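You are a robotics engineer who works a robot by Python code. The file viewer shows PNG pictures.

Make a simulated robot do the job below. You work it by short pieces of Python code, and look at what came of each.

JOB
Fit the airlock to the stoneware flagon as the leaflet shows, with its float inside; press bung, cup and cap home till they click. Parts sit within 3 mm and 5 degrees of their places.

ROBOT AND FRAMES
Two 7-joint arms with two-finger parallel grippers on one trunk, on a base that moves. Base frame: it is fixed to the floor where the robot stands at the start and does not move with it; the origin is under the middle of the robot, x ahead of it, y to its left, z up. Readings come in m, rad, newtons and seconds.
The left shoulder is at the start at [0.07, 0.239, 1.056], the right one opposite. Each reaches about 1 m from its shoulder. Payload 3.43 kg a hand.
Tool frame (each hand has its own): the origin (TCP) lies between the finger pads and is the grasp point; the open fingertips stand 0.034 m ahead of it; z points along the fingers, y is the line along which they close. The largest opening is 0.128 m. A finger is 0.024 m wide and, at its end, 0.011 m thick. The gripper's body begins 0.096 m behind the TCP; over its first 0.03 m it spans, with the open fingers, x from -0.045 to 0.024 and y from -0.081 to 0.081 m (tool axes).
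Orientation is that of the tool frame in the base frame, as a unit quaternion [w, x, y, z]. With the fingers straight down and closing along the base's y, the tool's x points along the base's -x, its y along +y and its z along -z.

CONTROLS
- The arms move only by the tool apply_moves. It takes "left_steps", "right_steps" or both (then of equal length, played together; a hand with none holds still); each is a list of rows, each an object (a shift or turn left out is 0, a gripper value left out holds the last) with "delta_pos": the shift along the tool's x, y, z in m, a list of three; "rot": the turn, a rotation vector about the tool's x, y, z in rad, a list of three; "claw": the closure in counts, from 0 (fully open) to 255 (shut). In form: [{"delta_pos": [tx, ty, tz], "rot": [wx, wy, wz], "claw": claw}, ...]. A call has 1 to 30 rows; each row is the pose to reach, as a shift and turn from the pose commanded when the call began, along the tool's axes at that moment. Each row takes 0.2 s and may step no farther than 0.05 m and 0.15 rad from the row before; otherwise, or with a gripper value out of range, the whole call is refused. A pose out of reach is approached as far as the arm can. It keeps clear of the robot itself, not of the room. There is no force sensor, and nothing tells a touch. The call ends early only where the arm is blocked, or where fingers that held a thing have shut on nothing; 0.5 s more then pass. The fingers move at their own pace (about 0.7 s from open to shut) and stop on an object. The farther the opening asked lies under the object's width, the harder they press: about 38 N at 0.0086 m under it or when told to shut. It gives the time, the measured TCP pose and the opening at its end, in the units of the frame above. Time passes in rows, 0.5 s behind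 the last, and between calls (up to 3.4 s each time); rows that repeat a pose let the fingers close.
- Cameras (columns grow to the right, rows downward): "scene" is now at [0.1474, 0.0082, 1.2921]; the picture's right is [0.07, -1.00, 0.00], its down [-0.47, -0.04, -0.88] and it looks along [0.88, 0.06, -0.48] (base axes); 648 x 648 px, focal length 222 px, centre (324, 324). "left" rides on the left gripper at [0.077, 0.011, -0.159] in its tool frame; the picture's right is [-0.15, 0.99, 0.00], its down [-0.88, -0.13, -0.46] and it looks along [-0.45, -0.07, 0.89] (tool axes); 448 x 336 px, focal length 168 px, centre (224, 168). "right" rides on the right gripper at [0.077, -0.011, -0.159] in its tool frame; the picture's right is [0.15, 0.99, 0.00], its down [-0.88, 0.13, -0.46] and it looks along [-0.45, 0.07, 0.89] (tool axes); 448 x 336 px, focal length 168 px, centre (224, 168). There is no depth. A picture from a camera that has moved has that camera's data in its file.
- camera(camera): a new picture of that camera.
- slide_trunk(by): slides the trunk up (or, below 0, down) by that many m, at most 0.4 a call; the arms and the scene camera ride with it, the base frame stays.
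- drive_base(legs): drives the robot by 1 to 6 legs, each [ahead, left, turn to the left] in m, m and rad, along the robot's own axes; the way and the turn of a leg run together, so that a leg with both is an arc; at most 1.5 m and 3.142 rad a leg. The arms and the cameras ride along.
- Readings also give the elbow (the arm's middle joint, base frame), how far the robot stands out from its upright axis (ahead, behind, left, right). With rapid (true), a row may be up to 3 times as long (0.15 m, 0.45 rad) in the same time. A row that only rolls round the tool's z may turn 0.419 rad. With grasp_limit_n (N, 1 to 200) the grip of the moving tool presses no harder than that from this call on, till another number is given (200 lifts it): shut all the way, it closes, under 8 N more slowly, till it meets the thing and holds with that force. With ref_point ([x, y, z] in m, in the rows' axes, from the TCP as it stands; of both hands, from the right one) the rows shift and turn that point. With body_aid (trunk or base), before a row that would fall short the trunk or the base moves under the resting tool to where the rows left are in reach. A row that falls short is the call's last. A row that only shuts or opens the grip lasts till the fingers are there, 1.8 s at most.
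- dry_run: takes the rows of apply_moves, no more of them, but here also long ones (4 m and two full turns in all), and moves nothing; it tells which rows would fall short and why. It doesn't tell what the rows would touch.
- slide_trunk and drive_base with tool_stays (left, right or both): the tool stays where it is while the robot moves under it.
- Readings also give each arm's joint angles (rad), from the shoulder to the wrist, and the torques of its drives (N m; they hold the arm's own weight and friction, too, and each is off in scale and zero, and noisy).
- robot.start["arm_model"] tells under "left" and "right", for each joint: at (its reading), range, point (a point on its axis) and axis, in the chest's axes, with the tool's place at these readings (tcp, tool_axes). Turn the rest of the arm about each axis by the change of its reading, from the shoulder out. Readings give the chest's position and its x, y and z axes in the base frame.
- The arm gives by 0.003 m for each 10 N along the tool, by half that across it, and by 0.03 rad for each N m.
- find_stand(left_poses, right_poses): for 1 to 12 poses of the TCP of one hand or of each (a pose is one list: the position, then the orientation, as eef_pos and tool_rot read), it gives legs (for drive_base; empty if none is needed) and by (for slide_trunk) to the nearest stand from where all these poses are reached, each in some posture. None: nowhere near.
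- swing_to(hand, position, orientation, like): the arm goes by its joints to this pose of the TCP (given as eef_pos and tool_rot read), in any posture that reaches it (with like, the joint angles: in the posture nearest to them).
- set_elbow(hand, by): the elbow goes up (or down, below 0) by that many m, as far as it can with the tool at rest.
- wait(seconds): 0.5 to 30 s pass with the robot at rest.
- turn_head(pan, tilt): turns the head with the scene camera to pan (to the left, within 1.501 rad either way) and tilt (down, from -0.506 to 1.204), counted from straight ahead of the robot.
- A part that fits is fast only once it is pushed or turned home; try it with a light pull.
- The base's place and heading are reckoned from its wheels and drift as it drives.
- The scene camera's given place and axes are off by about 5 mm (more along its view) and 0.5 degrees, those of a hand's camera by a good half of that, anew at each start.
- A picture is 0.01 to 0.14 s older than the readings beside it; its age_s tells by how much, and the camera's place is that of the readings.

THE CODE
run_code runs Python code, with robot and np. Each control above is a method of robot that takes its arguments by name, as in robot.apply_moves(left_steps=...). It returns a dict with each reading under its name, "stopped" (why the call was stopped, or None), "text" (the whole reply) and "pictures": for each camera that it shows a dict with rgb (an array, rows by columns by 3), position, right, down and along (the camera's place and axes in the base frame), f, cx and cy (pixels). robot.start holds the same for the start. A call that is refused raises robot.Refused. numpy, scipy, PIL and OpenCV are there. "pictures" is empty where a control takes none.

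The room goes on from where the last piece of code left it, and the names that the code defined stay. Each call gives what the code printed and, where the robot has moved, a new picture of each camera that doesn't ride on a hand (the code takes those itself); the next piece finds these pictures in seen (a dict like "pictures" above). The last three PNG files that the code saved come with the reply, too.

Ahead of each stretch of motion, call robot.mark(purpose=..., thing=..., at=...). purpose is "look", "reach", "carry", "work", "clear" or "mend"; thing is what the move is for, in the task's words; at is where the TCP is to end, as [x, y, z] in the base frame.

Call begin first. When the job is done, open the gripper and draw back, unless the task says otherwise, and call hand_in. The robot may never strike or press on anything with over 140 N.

Request:
begin()

```text
The code runs in /workdir/runs/start0.
time_s: 0.0
left_eef_pos: [0.4538, 0.3288, 1.3368]
left_tool_rot: [0.0, -0.002, 1.0, -0.001]
left_gripper_width: 0.1279
left_joint angles: [-0.253, 2.559, 0.82, 1.307, 2.492, -2.005, 0.517]
left_joint torques: [12.93, 10.26, 2.98, -4.5, 0.05, 0.07, 0.07]
left_elbow: [0.1813, 0.4535, 1.4081]
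right_eef_pos: [0.3582, -0.041, 1.3799]
right_tool_rot: [0.0, 0.0, 1.0, 0.0]
right_gripper_width: 0.1283
right_joint angles: [2.763, 0.232, -1.738, 1.251, -0.461, 2.009, -1.957]
right_joint torques: [12.05, 1.66, 4.47, -5.82, 0.07, -0.22, -0.16]
right_elbow: [0.232, -0.3086, 1.4497]
trunk travel left (down, up): [-0.536, 0.404]
robot x, y, heading: [0.0008, 0.0025, -0.002]
stands out: [0.51, 0.299, 0.544, 0.384]
chest position: [0.0029, 0.0014, 1.056]
chest axes: [[1.0, 0.0, -0.0026], [0.0, 1.0, -0.0009], [0.0026, 0.0009, 1.0]]
head pan, tilt: [0.073, 0.494]
at 0 s; pictures: scene
```

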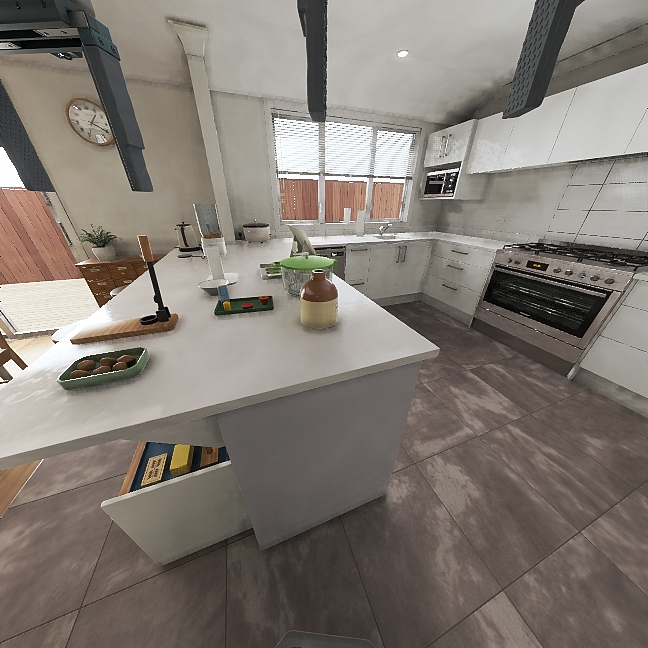

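```python
from PIL import Image
import cv2
print(robot.start.keys())
print(robot.start['arm_model'])
def save(p,name,box=None,s=1):
    im=Image.fromarray(p['rgb'] if isinstance(p,dict) else p)
    if box: im=im.crop(box)
    im=im.resize((int(im.width*s),int(im.height*s)),Image.LANCZOS)
    im.save(name)
p=robot.start['pictures']['scene']
print({k:v for k,v in p.items() if k!='rgb'})
save(p,'a.png',(170,190,370,350),5)
l=robot.camera(camera='left')['pictures']['left']
r=robot.camera(camera='right')['pictures']['right']
save(l,'l.png',None,2);save(r,'r.png',None,2)
```

```text
dict_keys(['stopped', 'text', 'time_s', 'left_eef_pos', 'left_tool_rot', 'left_gripper_width', 'left_joint angles', 'left_joint torques', 'left_elbow', 'right_eef_pos', 'right_tool_rot', 'right_gripper_width', 'right_joint angles', 'right_joint torques', 'right_elbow', 'trunk travel left (down, up)', 'robot x, y, heading', 'stands out', 'chest position', 'chest axes', 'head pan, tilt', 'pictures', 'arm_model'])
{'left': {'at': [-0.25237, 2.55813, 0.82118, 1.30778, 2.4932, -2.00538, 0.51574], 'range': [[-1.15192, 2.96706], [-0.40143, 2.56563], [-2.56563, 2.56563], [0.03491, 2.51327], [-2.86234, 2.86234], [-2.00713, 2.00713], [-3.00197, 3.00197]], 'point': [[0.0673, 0.1623, 0.0007], [0.0673, 0.2384, 0.0008], [0.0938, 0.3092, 0.1047], [0.1805, 0.4542, 0.3546], [0.2653, 0.4286, 0.424], [0.4456, 0.3263, 0.5211], [0.4458, 0.3264, 0.4661]], 'axis': [[0.0, -1.0, -0.0009], [0.9689, 0.0002, -0.2473], [-0.2064, -0.5502, -0.8091], [0.6164, 0.5691, -0.5442], [-0.7874, 0.4469, -0.4245], [-0.4923, -0.8704, -0.0032], [-0.0049, -0.0009, 1.0]], 'slides': [False, False, False, False, False, False, False], 'tcp': [0.4467, 0.3265, 0.2851], 'tool_axes': [[-1.0, -0.0011, -0.0049], [-0.0011, 1.0, 0.0009], [0.0049, 0.0009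, -1.0]]}, 'right': {'at': [2.76216, 0.23248, -1.73817, 1.25123, -0.46007, 2.0094, -1.95721], 'range': [[-1.15192, 2.96706], [-0.40143, 2.56563], [-2.56563, 2.56563], [0.03491, 2.51327], [-2.86234, 2.86234], [-2.00713, 2.00713], [-3.00197, 3.00197]], 'point': [[0.0673, -0.1643, 0.0004], [0.0673, -0.2404, 0.0003], [0.1133, -0.2701, 0.1166], [0.2285, -0.3081, 0.3928], [0.2736, -0.2349, 0.4653], [0.3512, -0.043, 0.5631], [0.3514, -0.0429, 0.5081]], 'axis': [[0.0, -1.0, -0.0009], [0.9298, 0.0003, -0.368], [0.3581, -0.2312, 0.9046], [-0.9027, 0.1618, 0.3987], [0.3389, 0.8382, 0.4273], [-0.9265, 0.3762, -0.0031], [0.0039, 0.0015, -1.0]], 'slides': [False, False, False, False, False, False, False], 'tcp': [0.3521, -0.0427, 0.3271], 'tool_axes': [[-1.0, -0.0007, -0.0039], [-0.0007, 1.0, 0.0015], [0.0039, 0.0015, -1.0]]}}
{'position': array([0.1474, 0.0082, 1.2921]), 'right': array([ 7.400e-02, -9.973e-01,  7.000e-04]), 'down': array([-0.475 , -0.0359, -0.8793]), 'along': array([ 0.8769,  0.0647, -0.4764]), 'f': 222.0, 'cx': 324.0, 'cy': 324.0, 'age_s': 0.023}
at 0 s; pictures: a.png, l.png, r.png
```

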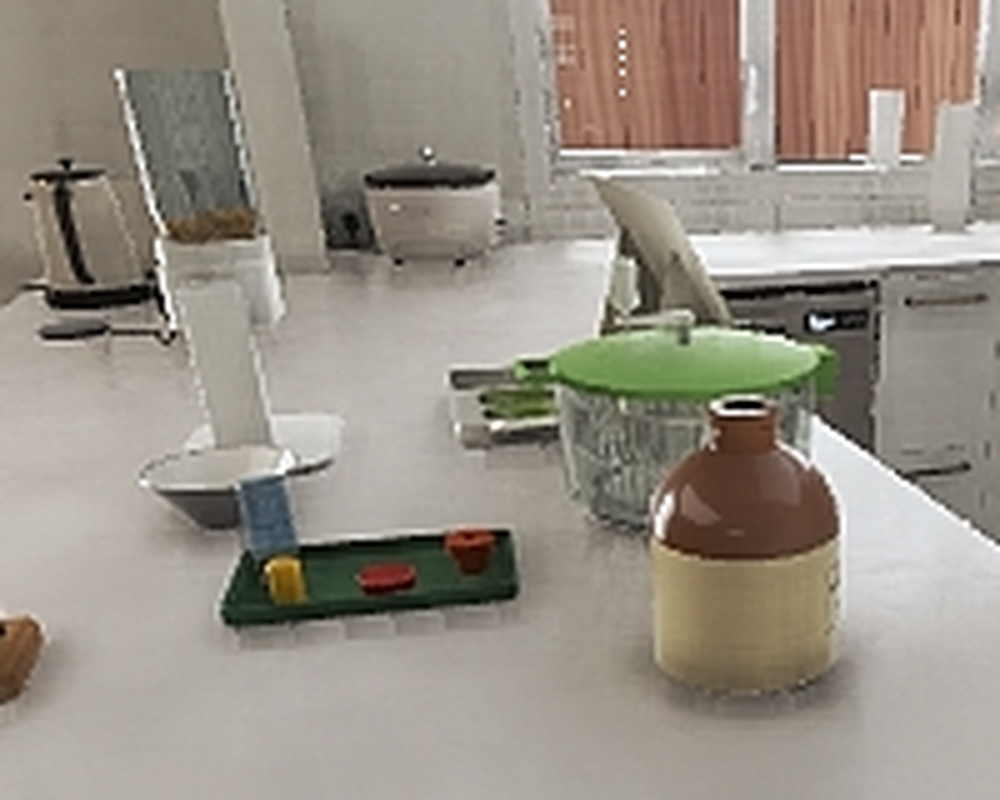

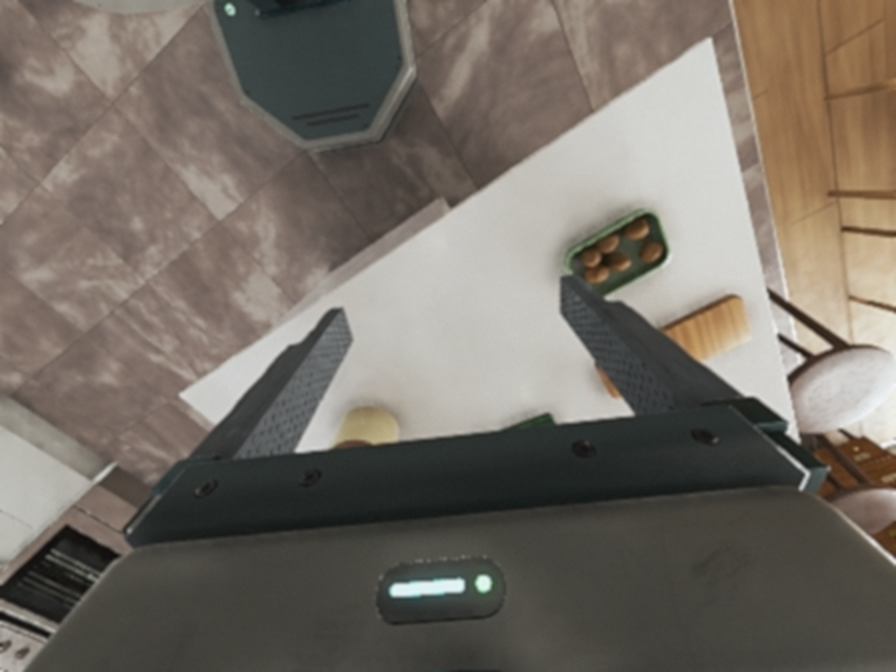

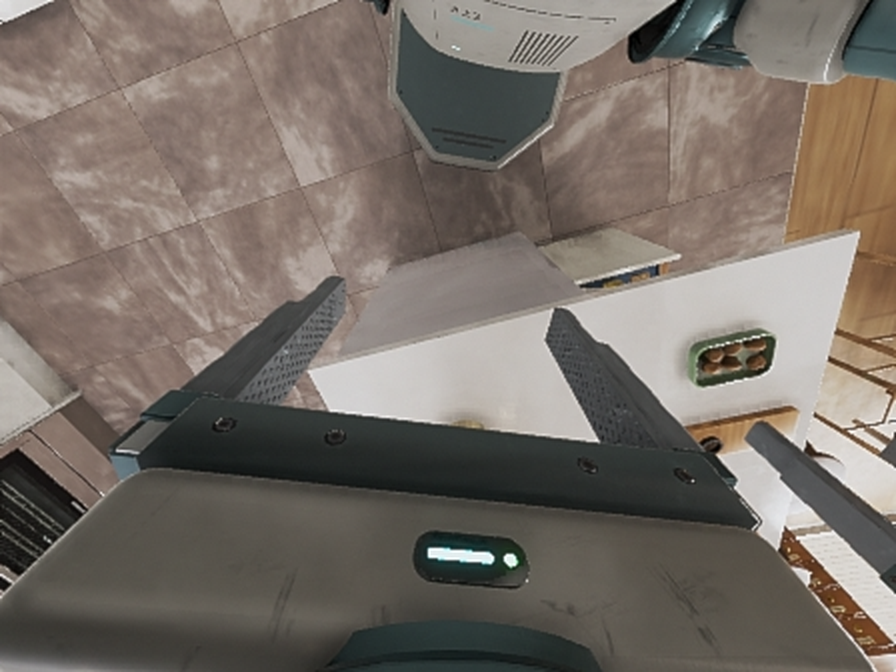

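```python
save(p,'a.png',(90,420,270,580),5)
save(p,'b.png',(40,200,220,400),5)
save(p,'c.png',None,2)
for q in (l,r): print({k:v for k,v in q.items() if k!='rgb'})
```

```text
{'position': array([0.3764, 0.3406, 1.4977]), 'right': array([ 0.1445,  0.9895, -0.0012]), 'down': array([ 0.8807, -0.1281,  0.4561]), 'along': array([ 0.4511, -0.067 , -0.8899]), 'f': 168.5, 'cx': 224.0, 'cy': 168.0, 'age_s': 0.035}
{'position': array([ 0.2822, -0.0511,  1.5391]), 'right': array([-1.470e-01,  9.891e-01,  1.000e-04]), 'down': array([0.8812, 0.1309, 0.4541]), 'along': array([ 0.4492,  0.0669, -0.8909]), 'f': 168.5, 'cx': 224.0, 'cy': 168.0, 'age_s': 0.026}
at 0 s; pictures: a.png, b.png, c.png
```

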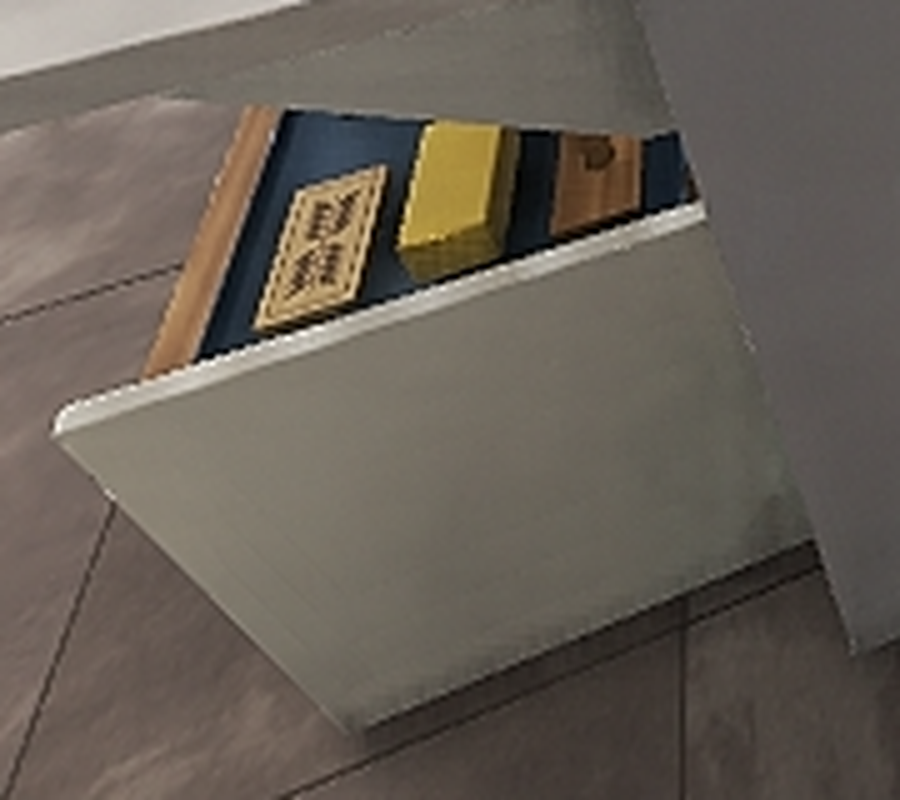

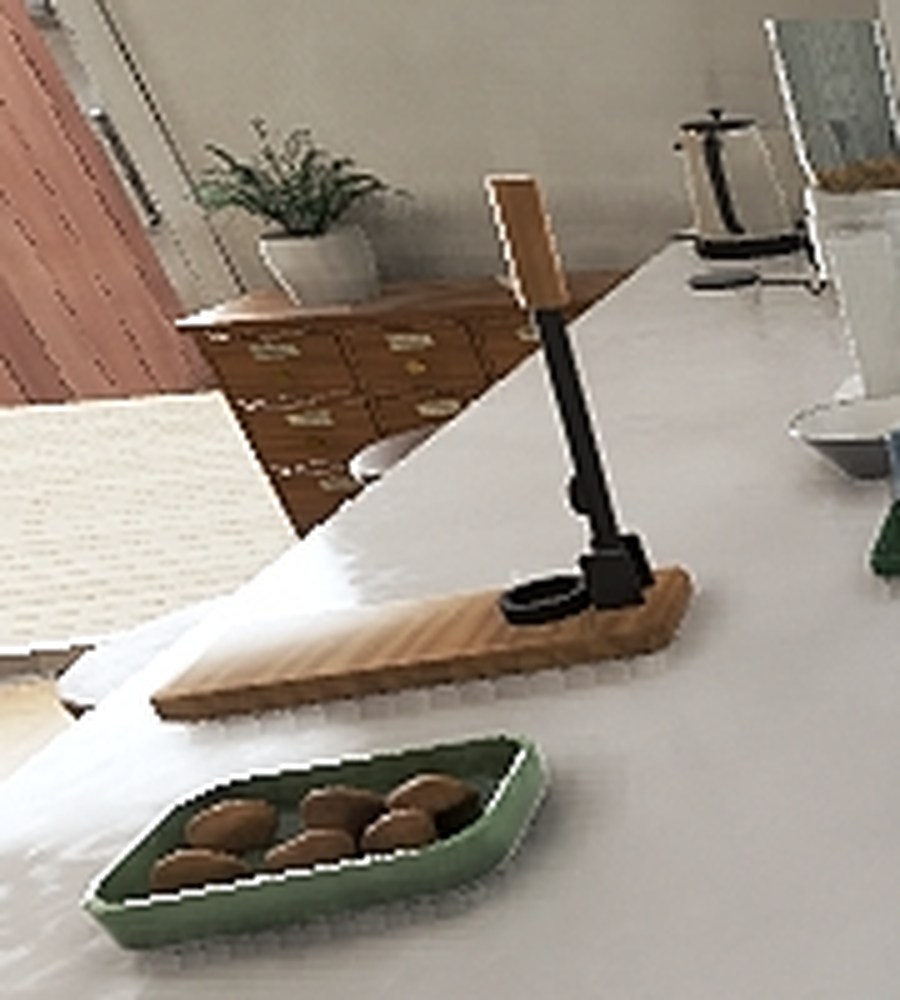

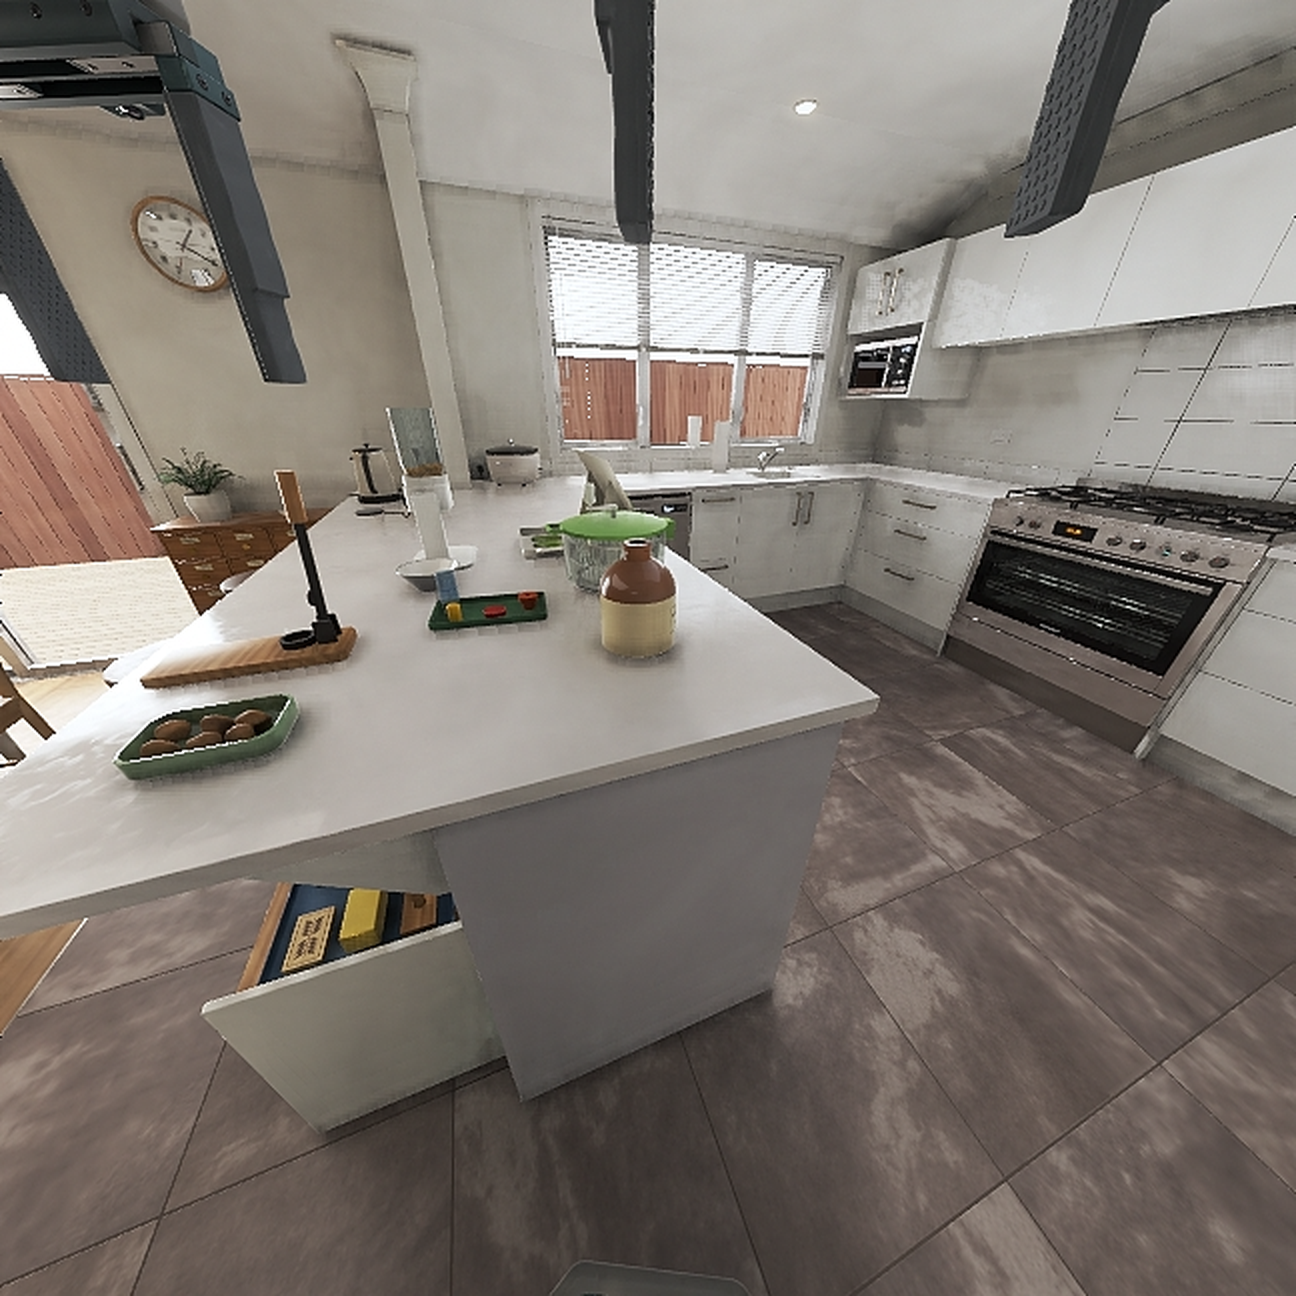

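```python
def ray(p,u,v):
    d=np.array(p['along'])+(u-p['cx'])/p['f']*np.array(p['right'])+(v-p['cy'])/p['f']*np.array(p['down'])
    return np.array(p['position']),d/np.linalg.norm(d)
def tri(*obs):
    A=np.zeros((3,3));b=np.zeros(3);rs=[ray(*o) for o in obs]
    for o,d in rs:
        M=np.eye(3)-np.outer(d,d);A+=M;b+=M@o
    x=np.linalg.solve(A,b)
    return x,[np.linalg.norm(np.cross(x-o,d)) for o,d in rs]
def onz(p,u,v,z):
    o,d=ray(p,u,v);return o+d*(z-o[2])/d[2]
def proj(p,X):
    d=np.array(X)-np.array(p['position']);z=d@np.array(p['along'])
    return np.stack([p['cx']+p['f']*(d@np.array(p['right']))/z,p['cy']+p['f']*(d@np.array(p['down']))/z],-1)
np.set_printoptions(precision=4,suppress=True)
x,e=tri((p,439.5,349),(r,155,185.5),(l,90,198));print(x,e)
H=x[2]
for n,uv in dict(corner=(439.5,349),edgeL=(0,458),edgeR=(340,279),edgeR2=(292,243),flagon_front=(319,329),tray1=(214,315),tray2=(274,309),tray3=(273,296),bung=(264,304),cap=(247,307),flo=(227,310),spinner=(305,296),stand=(300,256),mand=(270,278),bowl=(213,295),nutboard=(178,316)).items():
    print(n,onz(p,*uv,H))
for n,uv in dict(c1=(261,550),c2=(386,494),d=(162,567),stove=(570,380),st2=(470,327)).items(): print(n,onz(p,*uv,0))
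save(p,'a.png',(250,210,350,300),10)
```

```text
[ 0.7358 -0.3005  0.9028] [np.float64(0.0040128937700374), np.float64(0.004425962088126902), np.float64(0.0037756215060929846)]
corner [ 0.7309 -0.302   0.9028]
edgeL [0.3336 0.5869 0.9028]
edgeR [1.4253 0.0083 0.9028]
edgeR2 [2.7471 0.5623 0.9028]
flagon_front [0.8257 0.0759 0.9028]
tray1 [0.906  0.5027 0.9028]
tray2 [0.9802 0.2805 0.9028]
tray3 [1.1267 0.3258 0.9028]
bung [1.0288 0.3388 0.9028]
cap [0.9916 0.4014 0.9028]
flo [0.9556 0.4728 0.9028]
spinner [1.1383 0.1728 0.9028]
stand [2.0539 0.3531 0.9028]
mand [1.4135 0.4244 0.9028]
bowl [1.1177 0.6193 0.9028]
nutboard [0.8867 0.6395 0.9028]
c1 [0.4981 0.3013 0.    ]
c2 [ 0.7474 -0.263   0.    ]
d [0.4194 0.6843 0.    ]
stove [ 1.7019 -1.9361  0.    ]
st2 [ 2.582 -1.559  0.   ]
at 0 s; pictures: a.png
```

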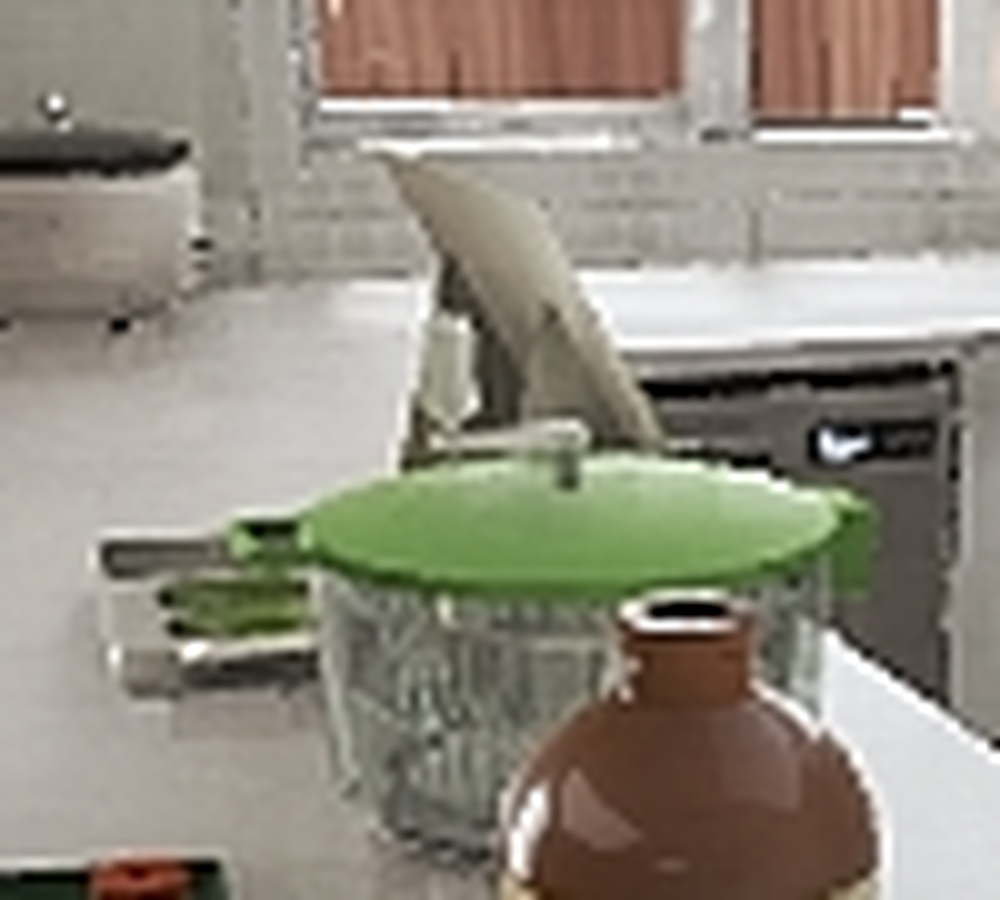

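```python
ps=[robot.camera(camera='scene')['pictures']['scene'] for i in range(4)]
avg=np.mean([q['rgb'].astype(float) for q in ps],0)
a=np.clip((avg-120)*2.5,0,255).astype(np.uint8)
save(a,'a.png',(130,220,450,420),4)
save(avg.astype(np.uint8),'b.png',(200,270,350,340),8)
from scipy.spatial.transform import Rotation as Rot
def q2R(q): return Rot.from_quat([q[1],q[2],q[3],q[0]]).as_matrix()
def R2q(R):
    x,y,z,w=Rot.from_matrix(R).as_quat();return [float(w),float(x),float(y),float(z)]
def Rz(a): return Rot.from_rotvec([0,0,a]).as_matrix()
def Ry(a): return Rot.from_rotvec([0,a,0]).as_matrix()
def Rx(a): return Rot.from_rotvec([a,0,0]).as_matrix()
R0=np.diag([-1.,1,-1])
def ori(yaw,tilt,flip=False):
    R=Rz(np.radians(yaw))@Ry(-np.radians(tilt))@R0
    return R@Rz(np.pi) if flip else R
for t in (0,20,40):
    poses=[list(X)+R2q(ori(24,t)) for X in ([1.02,0.335,0.94],[0.95,0.47,0.94],[1.03,0.52,1.0],[0.89,0.08,1.12],[0.89,0.08,1.28])]
    print(t,robot.find_stand(left_poses=poses)['text'])
    print(t,robot.find_stand(right_poses=poses)['text'])
print(tri((r,245,84),(l,189,72)),tri((r,216,81),(l,155,76)))
```

```text
0 legs: [[0.225, 0.075, 0.0], [0.0, 0.0, -0.524]]
by: 0.1
0 legs: [[0.225, 0.075, 0.0], [0.0, 0.0, 1.571]]
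by: 0.1
20 legs: [[0.225, 0.075, 0.0], [0.0, 0.0, -0.524]]
by: 0.1
20 legs: [[0.15, 0.3, 0.0], [0.0, 0.0, 1.047]]
by: 0.1
40 legs: [[0.3, -0.075, 0.0]]
by: 0.0
40 legs: [[0.15, 0.375, 0.0], [0.0, 0.0, 0.524]]
by: 0.0
(array([0.2762, 0.1049, 0.1345]), [np.float64(0.0046549888856124615), np.float64(0.004654988885612453)]) (array([ 0.2808, -0.1055,  0.2372]), [np.float64(0.0029145448836597693), np.float64(0.002914544883659742)])
at 0 s; pictures: scene, a.png, b.png
```

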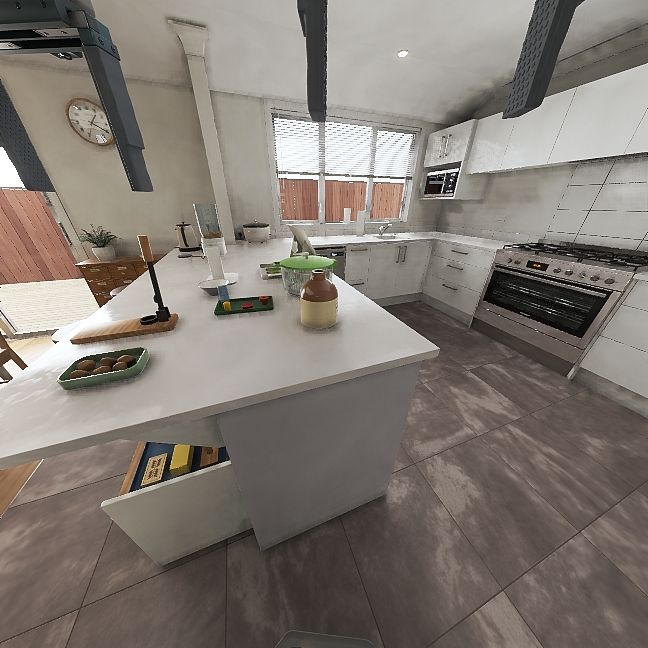

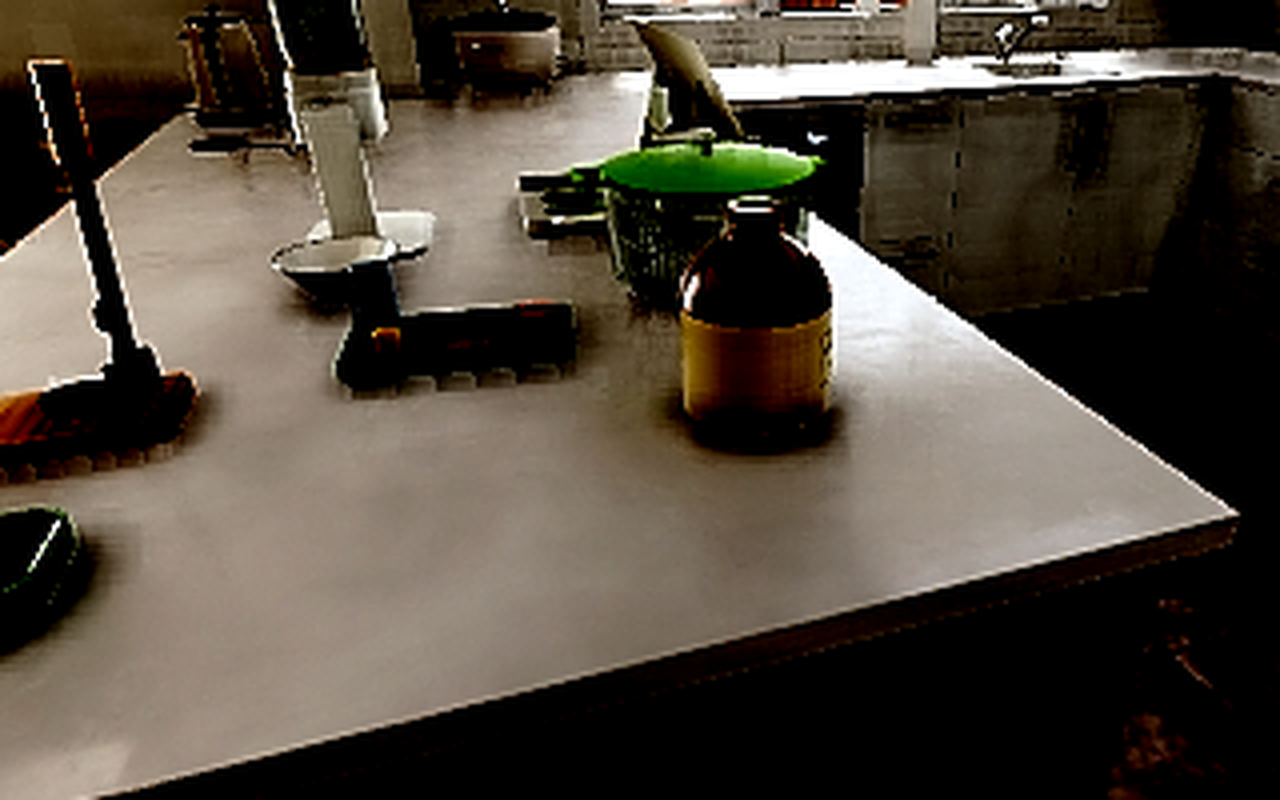

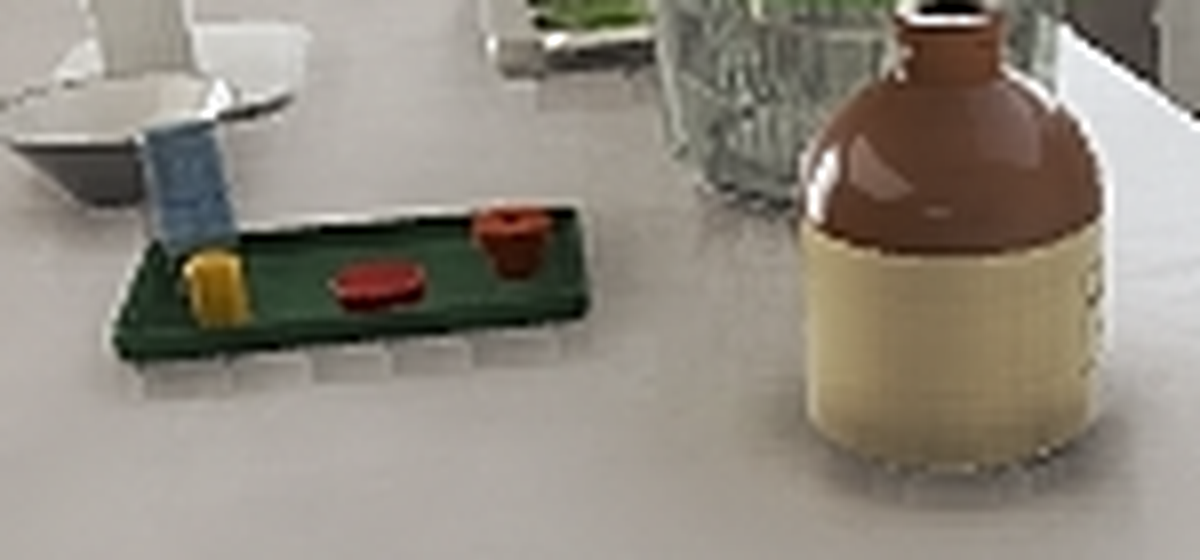

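```python
from scipy.optimize import least_squares
AM=robot.start['arm_model']
def fk(hand,q,full=False):
    m=AM[hand];R=np.eye(3);t=np.zeros(3);pts=[]
    for i in range(7):
        a=np.array(m['axis'][i]);a=a/np.linalg.norm(a);pt=np.array(m['point'][i])
        pts.append(R@pt+t)
        Ri=Rot.from_rotvec(a*(q[i]-m['at'][i])).as_matrix()
        t=t+R@(pt-Ri@pt);R=R@Ri
    P=R@np.array(m['tcp'])+t;RR=R@np.array(m['tool_axes']).T
    return (P,RR,pts) if full else (P,RR)
def ik(hand,P,R,q0,w=0.003):
    rg=np.array(AM[hand]['range'])
    def f(q):
        p_,R_=fk(hand,q)
        return np.r_[p_-P,0.3*Rot.from_matrix(R_@R.T).as_rotvec(),w*(q-q0)]
    s=least_squares(f,np.clip(q0,rg[:,0]+.03,rg[:,1]-.03),bounds=(rg[:,0]+.02,rg[:,1]-.02),max_nfev=60)
    return s.x,np.linalg.norm(s.fun[:6])
for h in ('left','right'):
    P,R,pts=fk(h,np.zeros(7),True);print(h,P,R,np.array(pts))
for uv in ((245,84),(216,81),(196,55),(279,63),(281,38),(195,10)):
    print(uv,onz(r,*uv,0.1),onz(r,*uv,0.2))
for uv in ((189,72),(155,76),(208,36),(120,50)):
    print(uv,onz(l,*uv,0.1),onz(l,*uv,0.2))
print(onz(p,290,630,0.2),onz(p,370,640,0.2),onz(p,290,630,0.1))
print(tri((p,290,630),(r,245,84),(l,189,72)),tri((p,370,640),(r,216,81),(l,155,76)))
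```

```text
left [ 0.0695  0.2392 -1.0002] [[-1.     -0.0001  0.0023]
 [-0.0001  1.      0.0009]
 [-0.0023  0.0009 -1.    ]] [[ 0.0673  0.1623  0.0007]
 [ 0.0673  0.2384  0.0008]
 [ 0.0676  0.2384 -0.1277]
 [ 0.101   0.2387 -0.4275]
 [ 0.0686  0.2389 -0.5352]
 [ 0.069   0.2391 -0.7642]
 [ 0.0691  0.2391 -0.8192]]
right [ 0.07   -0.2396 -1.0006] [[-1.     -0.0001  0.0027]
 [-0.0001  1.      0.0008]
 [-0.0027  0.0008 -1.    ]] [[ 0.0673 -0.1643  0.0004]
 [ 0.0673 -0.2404  0.0004]
 [ 0.0677 -0.2403 -0.1282]
 [ 0.1011 -0.24   -0.428 ]
 [ 0.0687 -0.2399 -0.5357]
 [ 0.0693 -0.2397 -0.7646]
 [ 0.0695 -0.2397 -0.8196]]
(245, 84) [0.2714 0.1098 0.1   ] [0.2721 0.0986 0.2   ]
(216, 81) [ 0.2837 -0.112   0.1   ] [ 0.2836 -0.1078  0.2   ]
(196, 55) [ 0.141  -0.2741  0.1   ] [ 0.1508 -0.2586  0.2   ]
(279, 63) [0.1009 0.3267 0.1   ] [0.1135 0.3005 0.2   ]
(281, 38) [-0.0429  0.2973  0.1   ] [-0.0203  0.2731  0.2   ]
(195, 10) [-0.1023 -0.2982  0.1   ] [-0.0756 -0.281   0.2   ]
(189, 72) [0.2783 0.098  0.1   ] [0.2853 0.1153 0.2   ]
(155, 76) [ 0.2672 -0.1533  0.1   ] [ 0.275  -0.1179  0.2   ]
(208, 36) [0.0934 0.2727 0.1   ] [0.1136 0.2775 0.2   ]
(120, 50) [ 0.0817 -0.3394  0.1   ] [ 0.1028 -0.2908  0.2   ]
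[0.2838 0.1168 0.2   ] [ 0.284  -0.1138  0.2   ] [0.2963 0.1268 0.1   ]
(array([0.2806, 0.1105, 0.1806]), [np.float64(0.009871822188563613), np.float64(0.012946571486538662), np.float64(0.0036193260648271198)]) (array([ 0.2804, -0.1078,  0.232 ]), [np.float64(0.002480922796416024), np.float64(0.0034994983952412353), np.float64(0.0030486618837252933)])
at 0 s; pictures: none, as the robot has not moved
```

```python
robot.mark(purpose="reach",thing="bung",at=[0.454,0.329,1.537])
S=robot.slide_trunk(by=0.2)
print(S['text'])
p1=robot.camera(camera='scene')['pictures']['scene']
save(p1,'a.png',(170,220,400,400),5)
```

```text
time_s: 3.1
left_eef_pos: [0.4549, 0.3305, 1.5373]
left_tool_rot: [-0.001, -0.002, 1.0, -0.001]
left_gripper_width: 0.1279
left_joint angles: [-0.253, 2.557, 0.82, 1.307, 2.494, -2.005, 0.515]
left_joint torques: [13.52, 10.27, 2.93, -4.59, 0.14, 0.0, 0.09]
left_elbow: [0.1842, 0.4559, 1.6066]
right_eef_pos: [0.3607, -0.0405, 1.5791]
right_tool_rot: [-0.001, 0.0, 1.0, -0.001]
right_gripper_width: 0.1283
right_joint angles: [2.759, 0.234, -1.737, 1.253, -0.461, 2.009, -1.957]
right_joint torques: [12.76, 1.0, 5.06, -6.82, 0.15, -0.15, -0.08]
right_elbow: [0.2349, -0.3071, 1.6501]
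trunk travel left (down, up): [-0.736, 0.204]
robot x, y, heading: [0.0008, 0.0025, -0.002]
stands out: [0.512, 0.299, 0.544, 0.385]
chest position: [0.0028, 0.001, 1.2552]
chest axes: [[1.0, 0.0, -0.0029], [0.0, 1.0, -0.0009], [0.0029, 0.0009, 1.0]]
head pan, tilt: [0.073, 0.494]
at 3 s; pictures: scene, a.png
```

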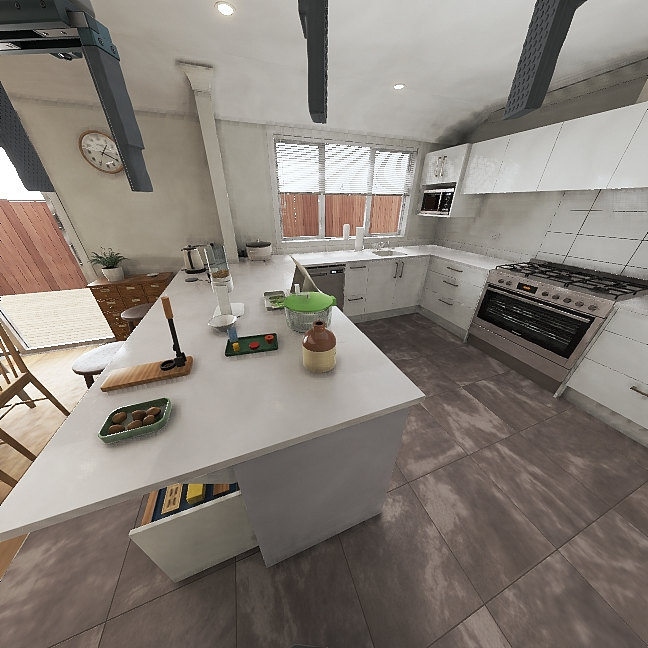

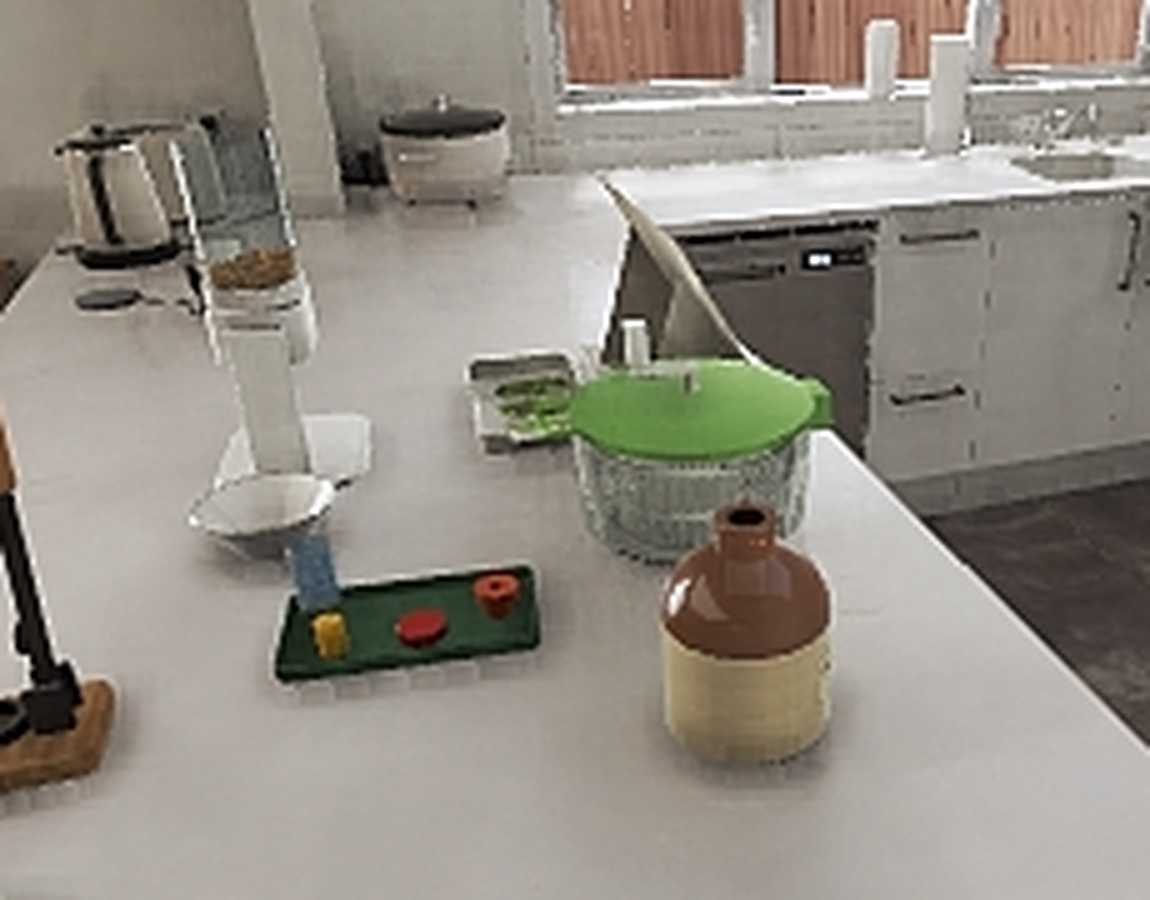

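```python
def z1(u,v): return (p1,170+u/5,220+v/5)
def z0(u,v): return (p,170+u/5,190+v/5)
C0=np.array([0.731,-0.302]);es=np.array([0.913,0.408]);et=np.array([-0.408,0.913])
def st(X): return np.array([(X[:2]-C0)@es,(X[:2]-C0)@et,X[2]])
for n,a,b in [('boardtop',(590,175),(602,177)),('mouth',(742,405),(745,517)),('bungtop',(470,538),(496,585)),('captop',(387,572),(421,623)),('flotop',(283,563),(328,620)),('cuptop',(262,480),(309,543)),('spinner hub',(685,340),(689,390)),('handle top',(624,257),(635,322)),('disp top',(175,70),(222,135)),('bowl',(216,465),(262,505))]:
    x,e=tri(z0(*a),z1(*b));print(n,x,st(x),np.array(e))
print(tri((p,439.5,349),(p1,425,396)))
for uv in ((425,396),(0,533),(340,311),(296,265),(224,356),(278,349),(277,333),(229,340)):
    x=onz(p1,*uv,0.9);print(uv,x,st(x))
save(p1,'a.png',(270,245,340,310),14)
```

```text
boardtop [1.7578 0.3698 1.1659] [1.2116 0.1944 1.1659] [0.0009 0.0009]
mouth [0.8856 0.0818 1.0931] [0.2977 0.2873 1.0931] [0. 0.]
bungtop [1.0249 0.3338 0.9346] [0.5277 0.4606 0.9346] [0.0004 0.0004]
captop [0.9732 0.3898 0.9231] [0.5033 0.5328 0.9231] [0.0007 0.0007]
flotop [0.9477 0.4635 0.9396] [0.5102 0.6104 0.9396] [0.0005 0.0005]
cuptop [0.9861 0.4871 0.996 ] [0.5549 0.6163 0.996 ] [0.0004 0.0004]
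spinner hub [1.1979 0.1672 1.0689] [0.6178 0.2379 1.0689] [0.0016 0.0016]
handle top [1.1863 0.2172 1.1435] [0.6276 0.2883 1.1435] [0.0008 0.0008]
disp top [1.3256 0.675  1.2905] [0.9415 0.6494 1.2905] [0.0004 0.0004]
bowl [1.108  0.5976 0.9666] [0.7112 0.6675 0.9666] [0.0001 0.0001]
(array([ 0.7371, -0.3044,  0.8989]), [np.float64(0.0007871584886059105), np.float64(0.000787158488605909)])
(425, 396) [ 0.7364 -0.3031  0.9   ] [ 0.0045 -0.0032  0.9   ]
(0, 533) [0.2941 0.6826 0.9   ] [0.0029 1.0772 0.9   ]
(340, 311) [1.4155 0.0013 0.9   ] [ 0.7487 -0.0023  0.9   ]
(296, 265) [2.5681 0.4955 0.9   ] [ 2.0027 -0.0214  0.9   ]
(224, 356) [0.9083 0.5074 0.9   ] [0.4921 0.6666 0.9   ]
(278, 349) [0.979  0.2833 0.9   ] [0.4653 0.4331 0.9   ]
(277, 333) [1.1209 0.3254 0.9   ] [0.612  0.4137 0.9   ]
(229, 340) [1.0368 0.5441 0.9   ] [0.6244 0.6477 0.9   ]
at 3 s; pictures: a.png
```

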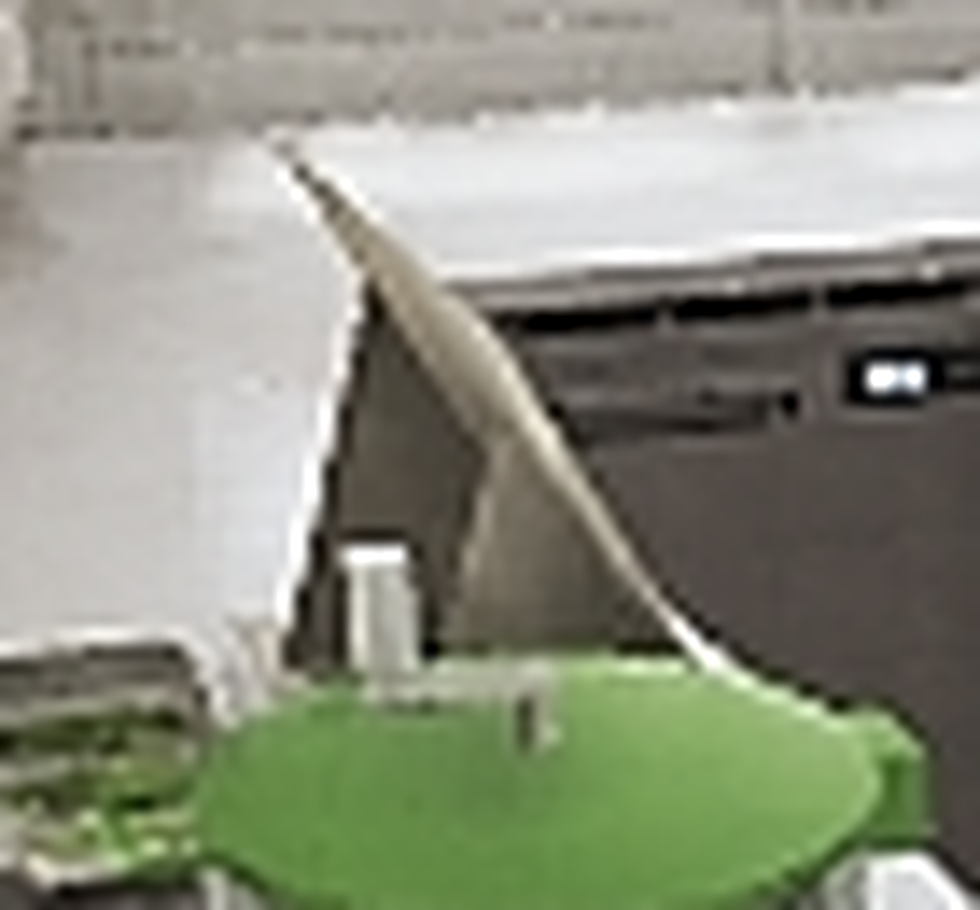

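```python
def W(s,t,z=None):
    xy=C0+s*es+t*et
    return xy if z is None else np.r_[xy,z]
def leg(a,b):
    th=b[2]-a[2];c,s=np.cos(a[2]),np.sin(a[2]);d=np.array(b[:2])-np.array(a[:2]);d=np.array([c*d[0]+s*d[1],-s*d[0]+c*d[1]])
    if abs(th)>1e-6:
        V=np.array([[np.sin(th),-(1-np.cos(th))],[1-np.cos(th),np.sin(th)]])/th;d=np.linalg.solve(V,d)
    return [float(d[0]),float(d[1]),float(th)]
a=S['robot x, y, heading'];b=np.r_[W(-0.42,-0.42),np.radians(28)];c=np.r_[W(0.5,-0.47),np.radians(72)]
legs=[leg(a,b),leg(b,c)];print(legs,c)
tcp=np.r_[c[:2],0]+Rz(c[2])@np.array(S['left_eef_pos'])
robot.mark(purpose="look",thing="leaflet",at=[float(v) for v in tcp])
S=robot.drive_base(legs=legs);print(S['text'])
p2=S['pictures']['scene']
save(p2,'a.png',None,2)
```

```text
[[0.2987692586893574, -0.9685264476076548, 0.4906921905584123], [0.8257427490502149, -0.45831981495852264, 0.767944870877505]] [ 1.3793 -0.5271  1.2566]
time_s: 13.8
left_eef_pos: [1.2072, 0.0235, 1.5378]
left_tool_rot: [0.001, -0.583, 0.812, -0.001]
left_gripper_width: 0.1279
left_joint angles: [-0.251, 2.557, 0.82, 1.309, 2.494, -2.005, 0.517]
left_joint torques: [12.36, 9.77, 2.74, -4.7, -0.01, 0.12, 0.02]
left_elbow: [1.0028, -0.191, 1.6057]
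right_eef_pos: [1.5269, -0.1836, 1.5808]
right_tool_rot: [0.0, -0.584, 0.812, -0.002]
right_gripper_width: 0.1283
right_joint angles: [2.761, 0.232, -1.737, 1.251, -0.461, 2.011, -1.955]
right_joint torques: [11.2, 1.8, 4.55, -6.44, -0.07, -0.32, -0.19]
right_elbow: [1.7398, -0.3901, 1.6467]
trunk travel left (down, up): [-0.736, 0.204]
robot x, y, heading: [1.3756, -0.5112, 1.25]
stands out: [0.51, 0.299, 0.545, 0.384]
chest position: [1.3763, -0.5083, 1.2552]
chest axes: [[0.3193, 0.9477, -0.0023], [-0.9477, 0.3193, -0.0011], [-0.0003, 0.0025, 1.0]]
head pan, tilt: [0.073, 0.494]
cut short: leg 2
Traceback (most recent call last):
  File "code8", line 15, in <module>
    p2=S['pictures']['scene']
       ~~~~~~~~~~~~~^^^^^^^^^
KeyError: 'scene'
at 14 s; pictures: scene
```

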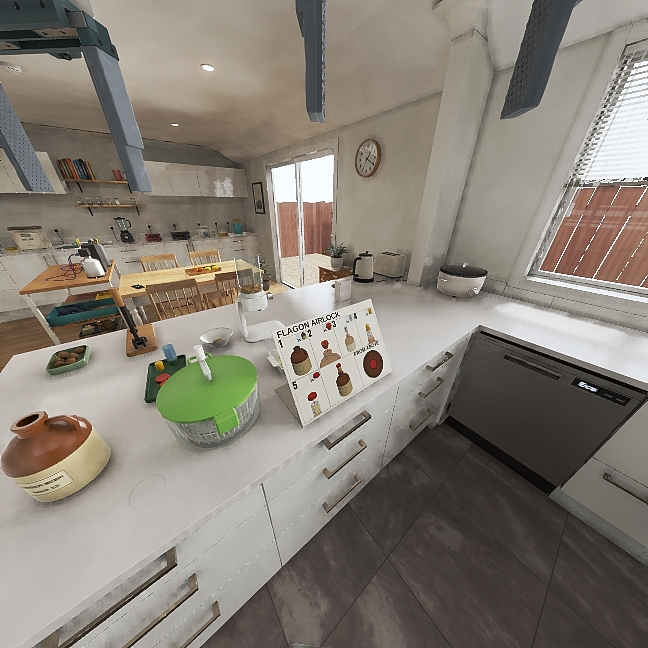

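```python
print({k:v for k,v in S.items() if k in('stopped','cut short')})
def shot(cam,n=1):
    ps=[robot.camera(camera=cam)['pictures'][cam] for i in range(n)]
    q=dict(ps[-1]);q['rgb']=np.round(np.mean([x['rgb'].astype(float) for x in ps],0)).astype(np.uint8);return q
p2=shot('scene',3)
src=np.float32([[272,332],[371,299],[392,370],[303,427]]);dst=np.float32([[20,20],[1120,20],[1120,800],[20,800]])
M=cv2.getPerspectiveTransform(src-0.5,dst)
save(cv2.warpPerspective(p2['rgb'],M,(1140,820),flags=cv2.INTER_CUBIC),'a.png')
save(p2,'b.png',(0,310,280,520),4)
l2=shot('left');save(l2,'l.png',None,2)
```

```text
{'stopped': None, 'cut short': 'leg 2'}
at 14 s; pictures: a.png, b.png, l.png
```

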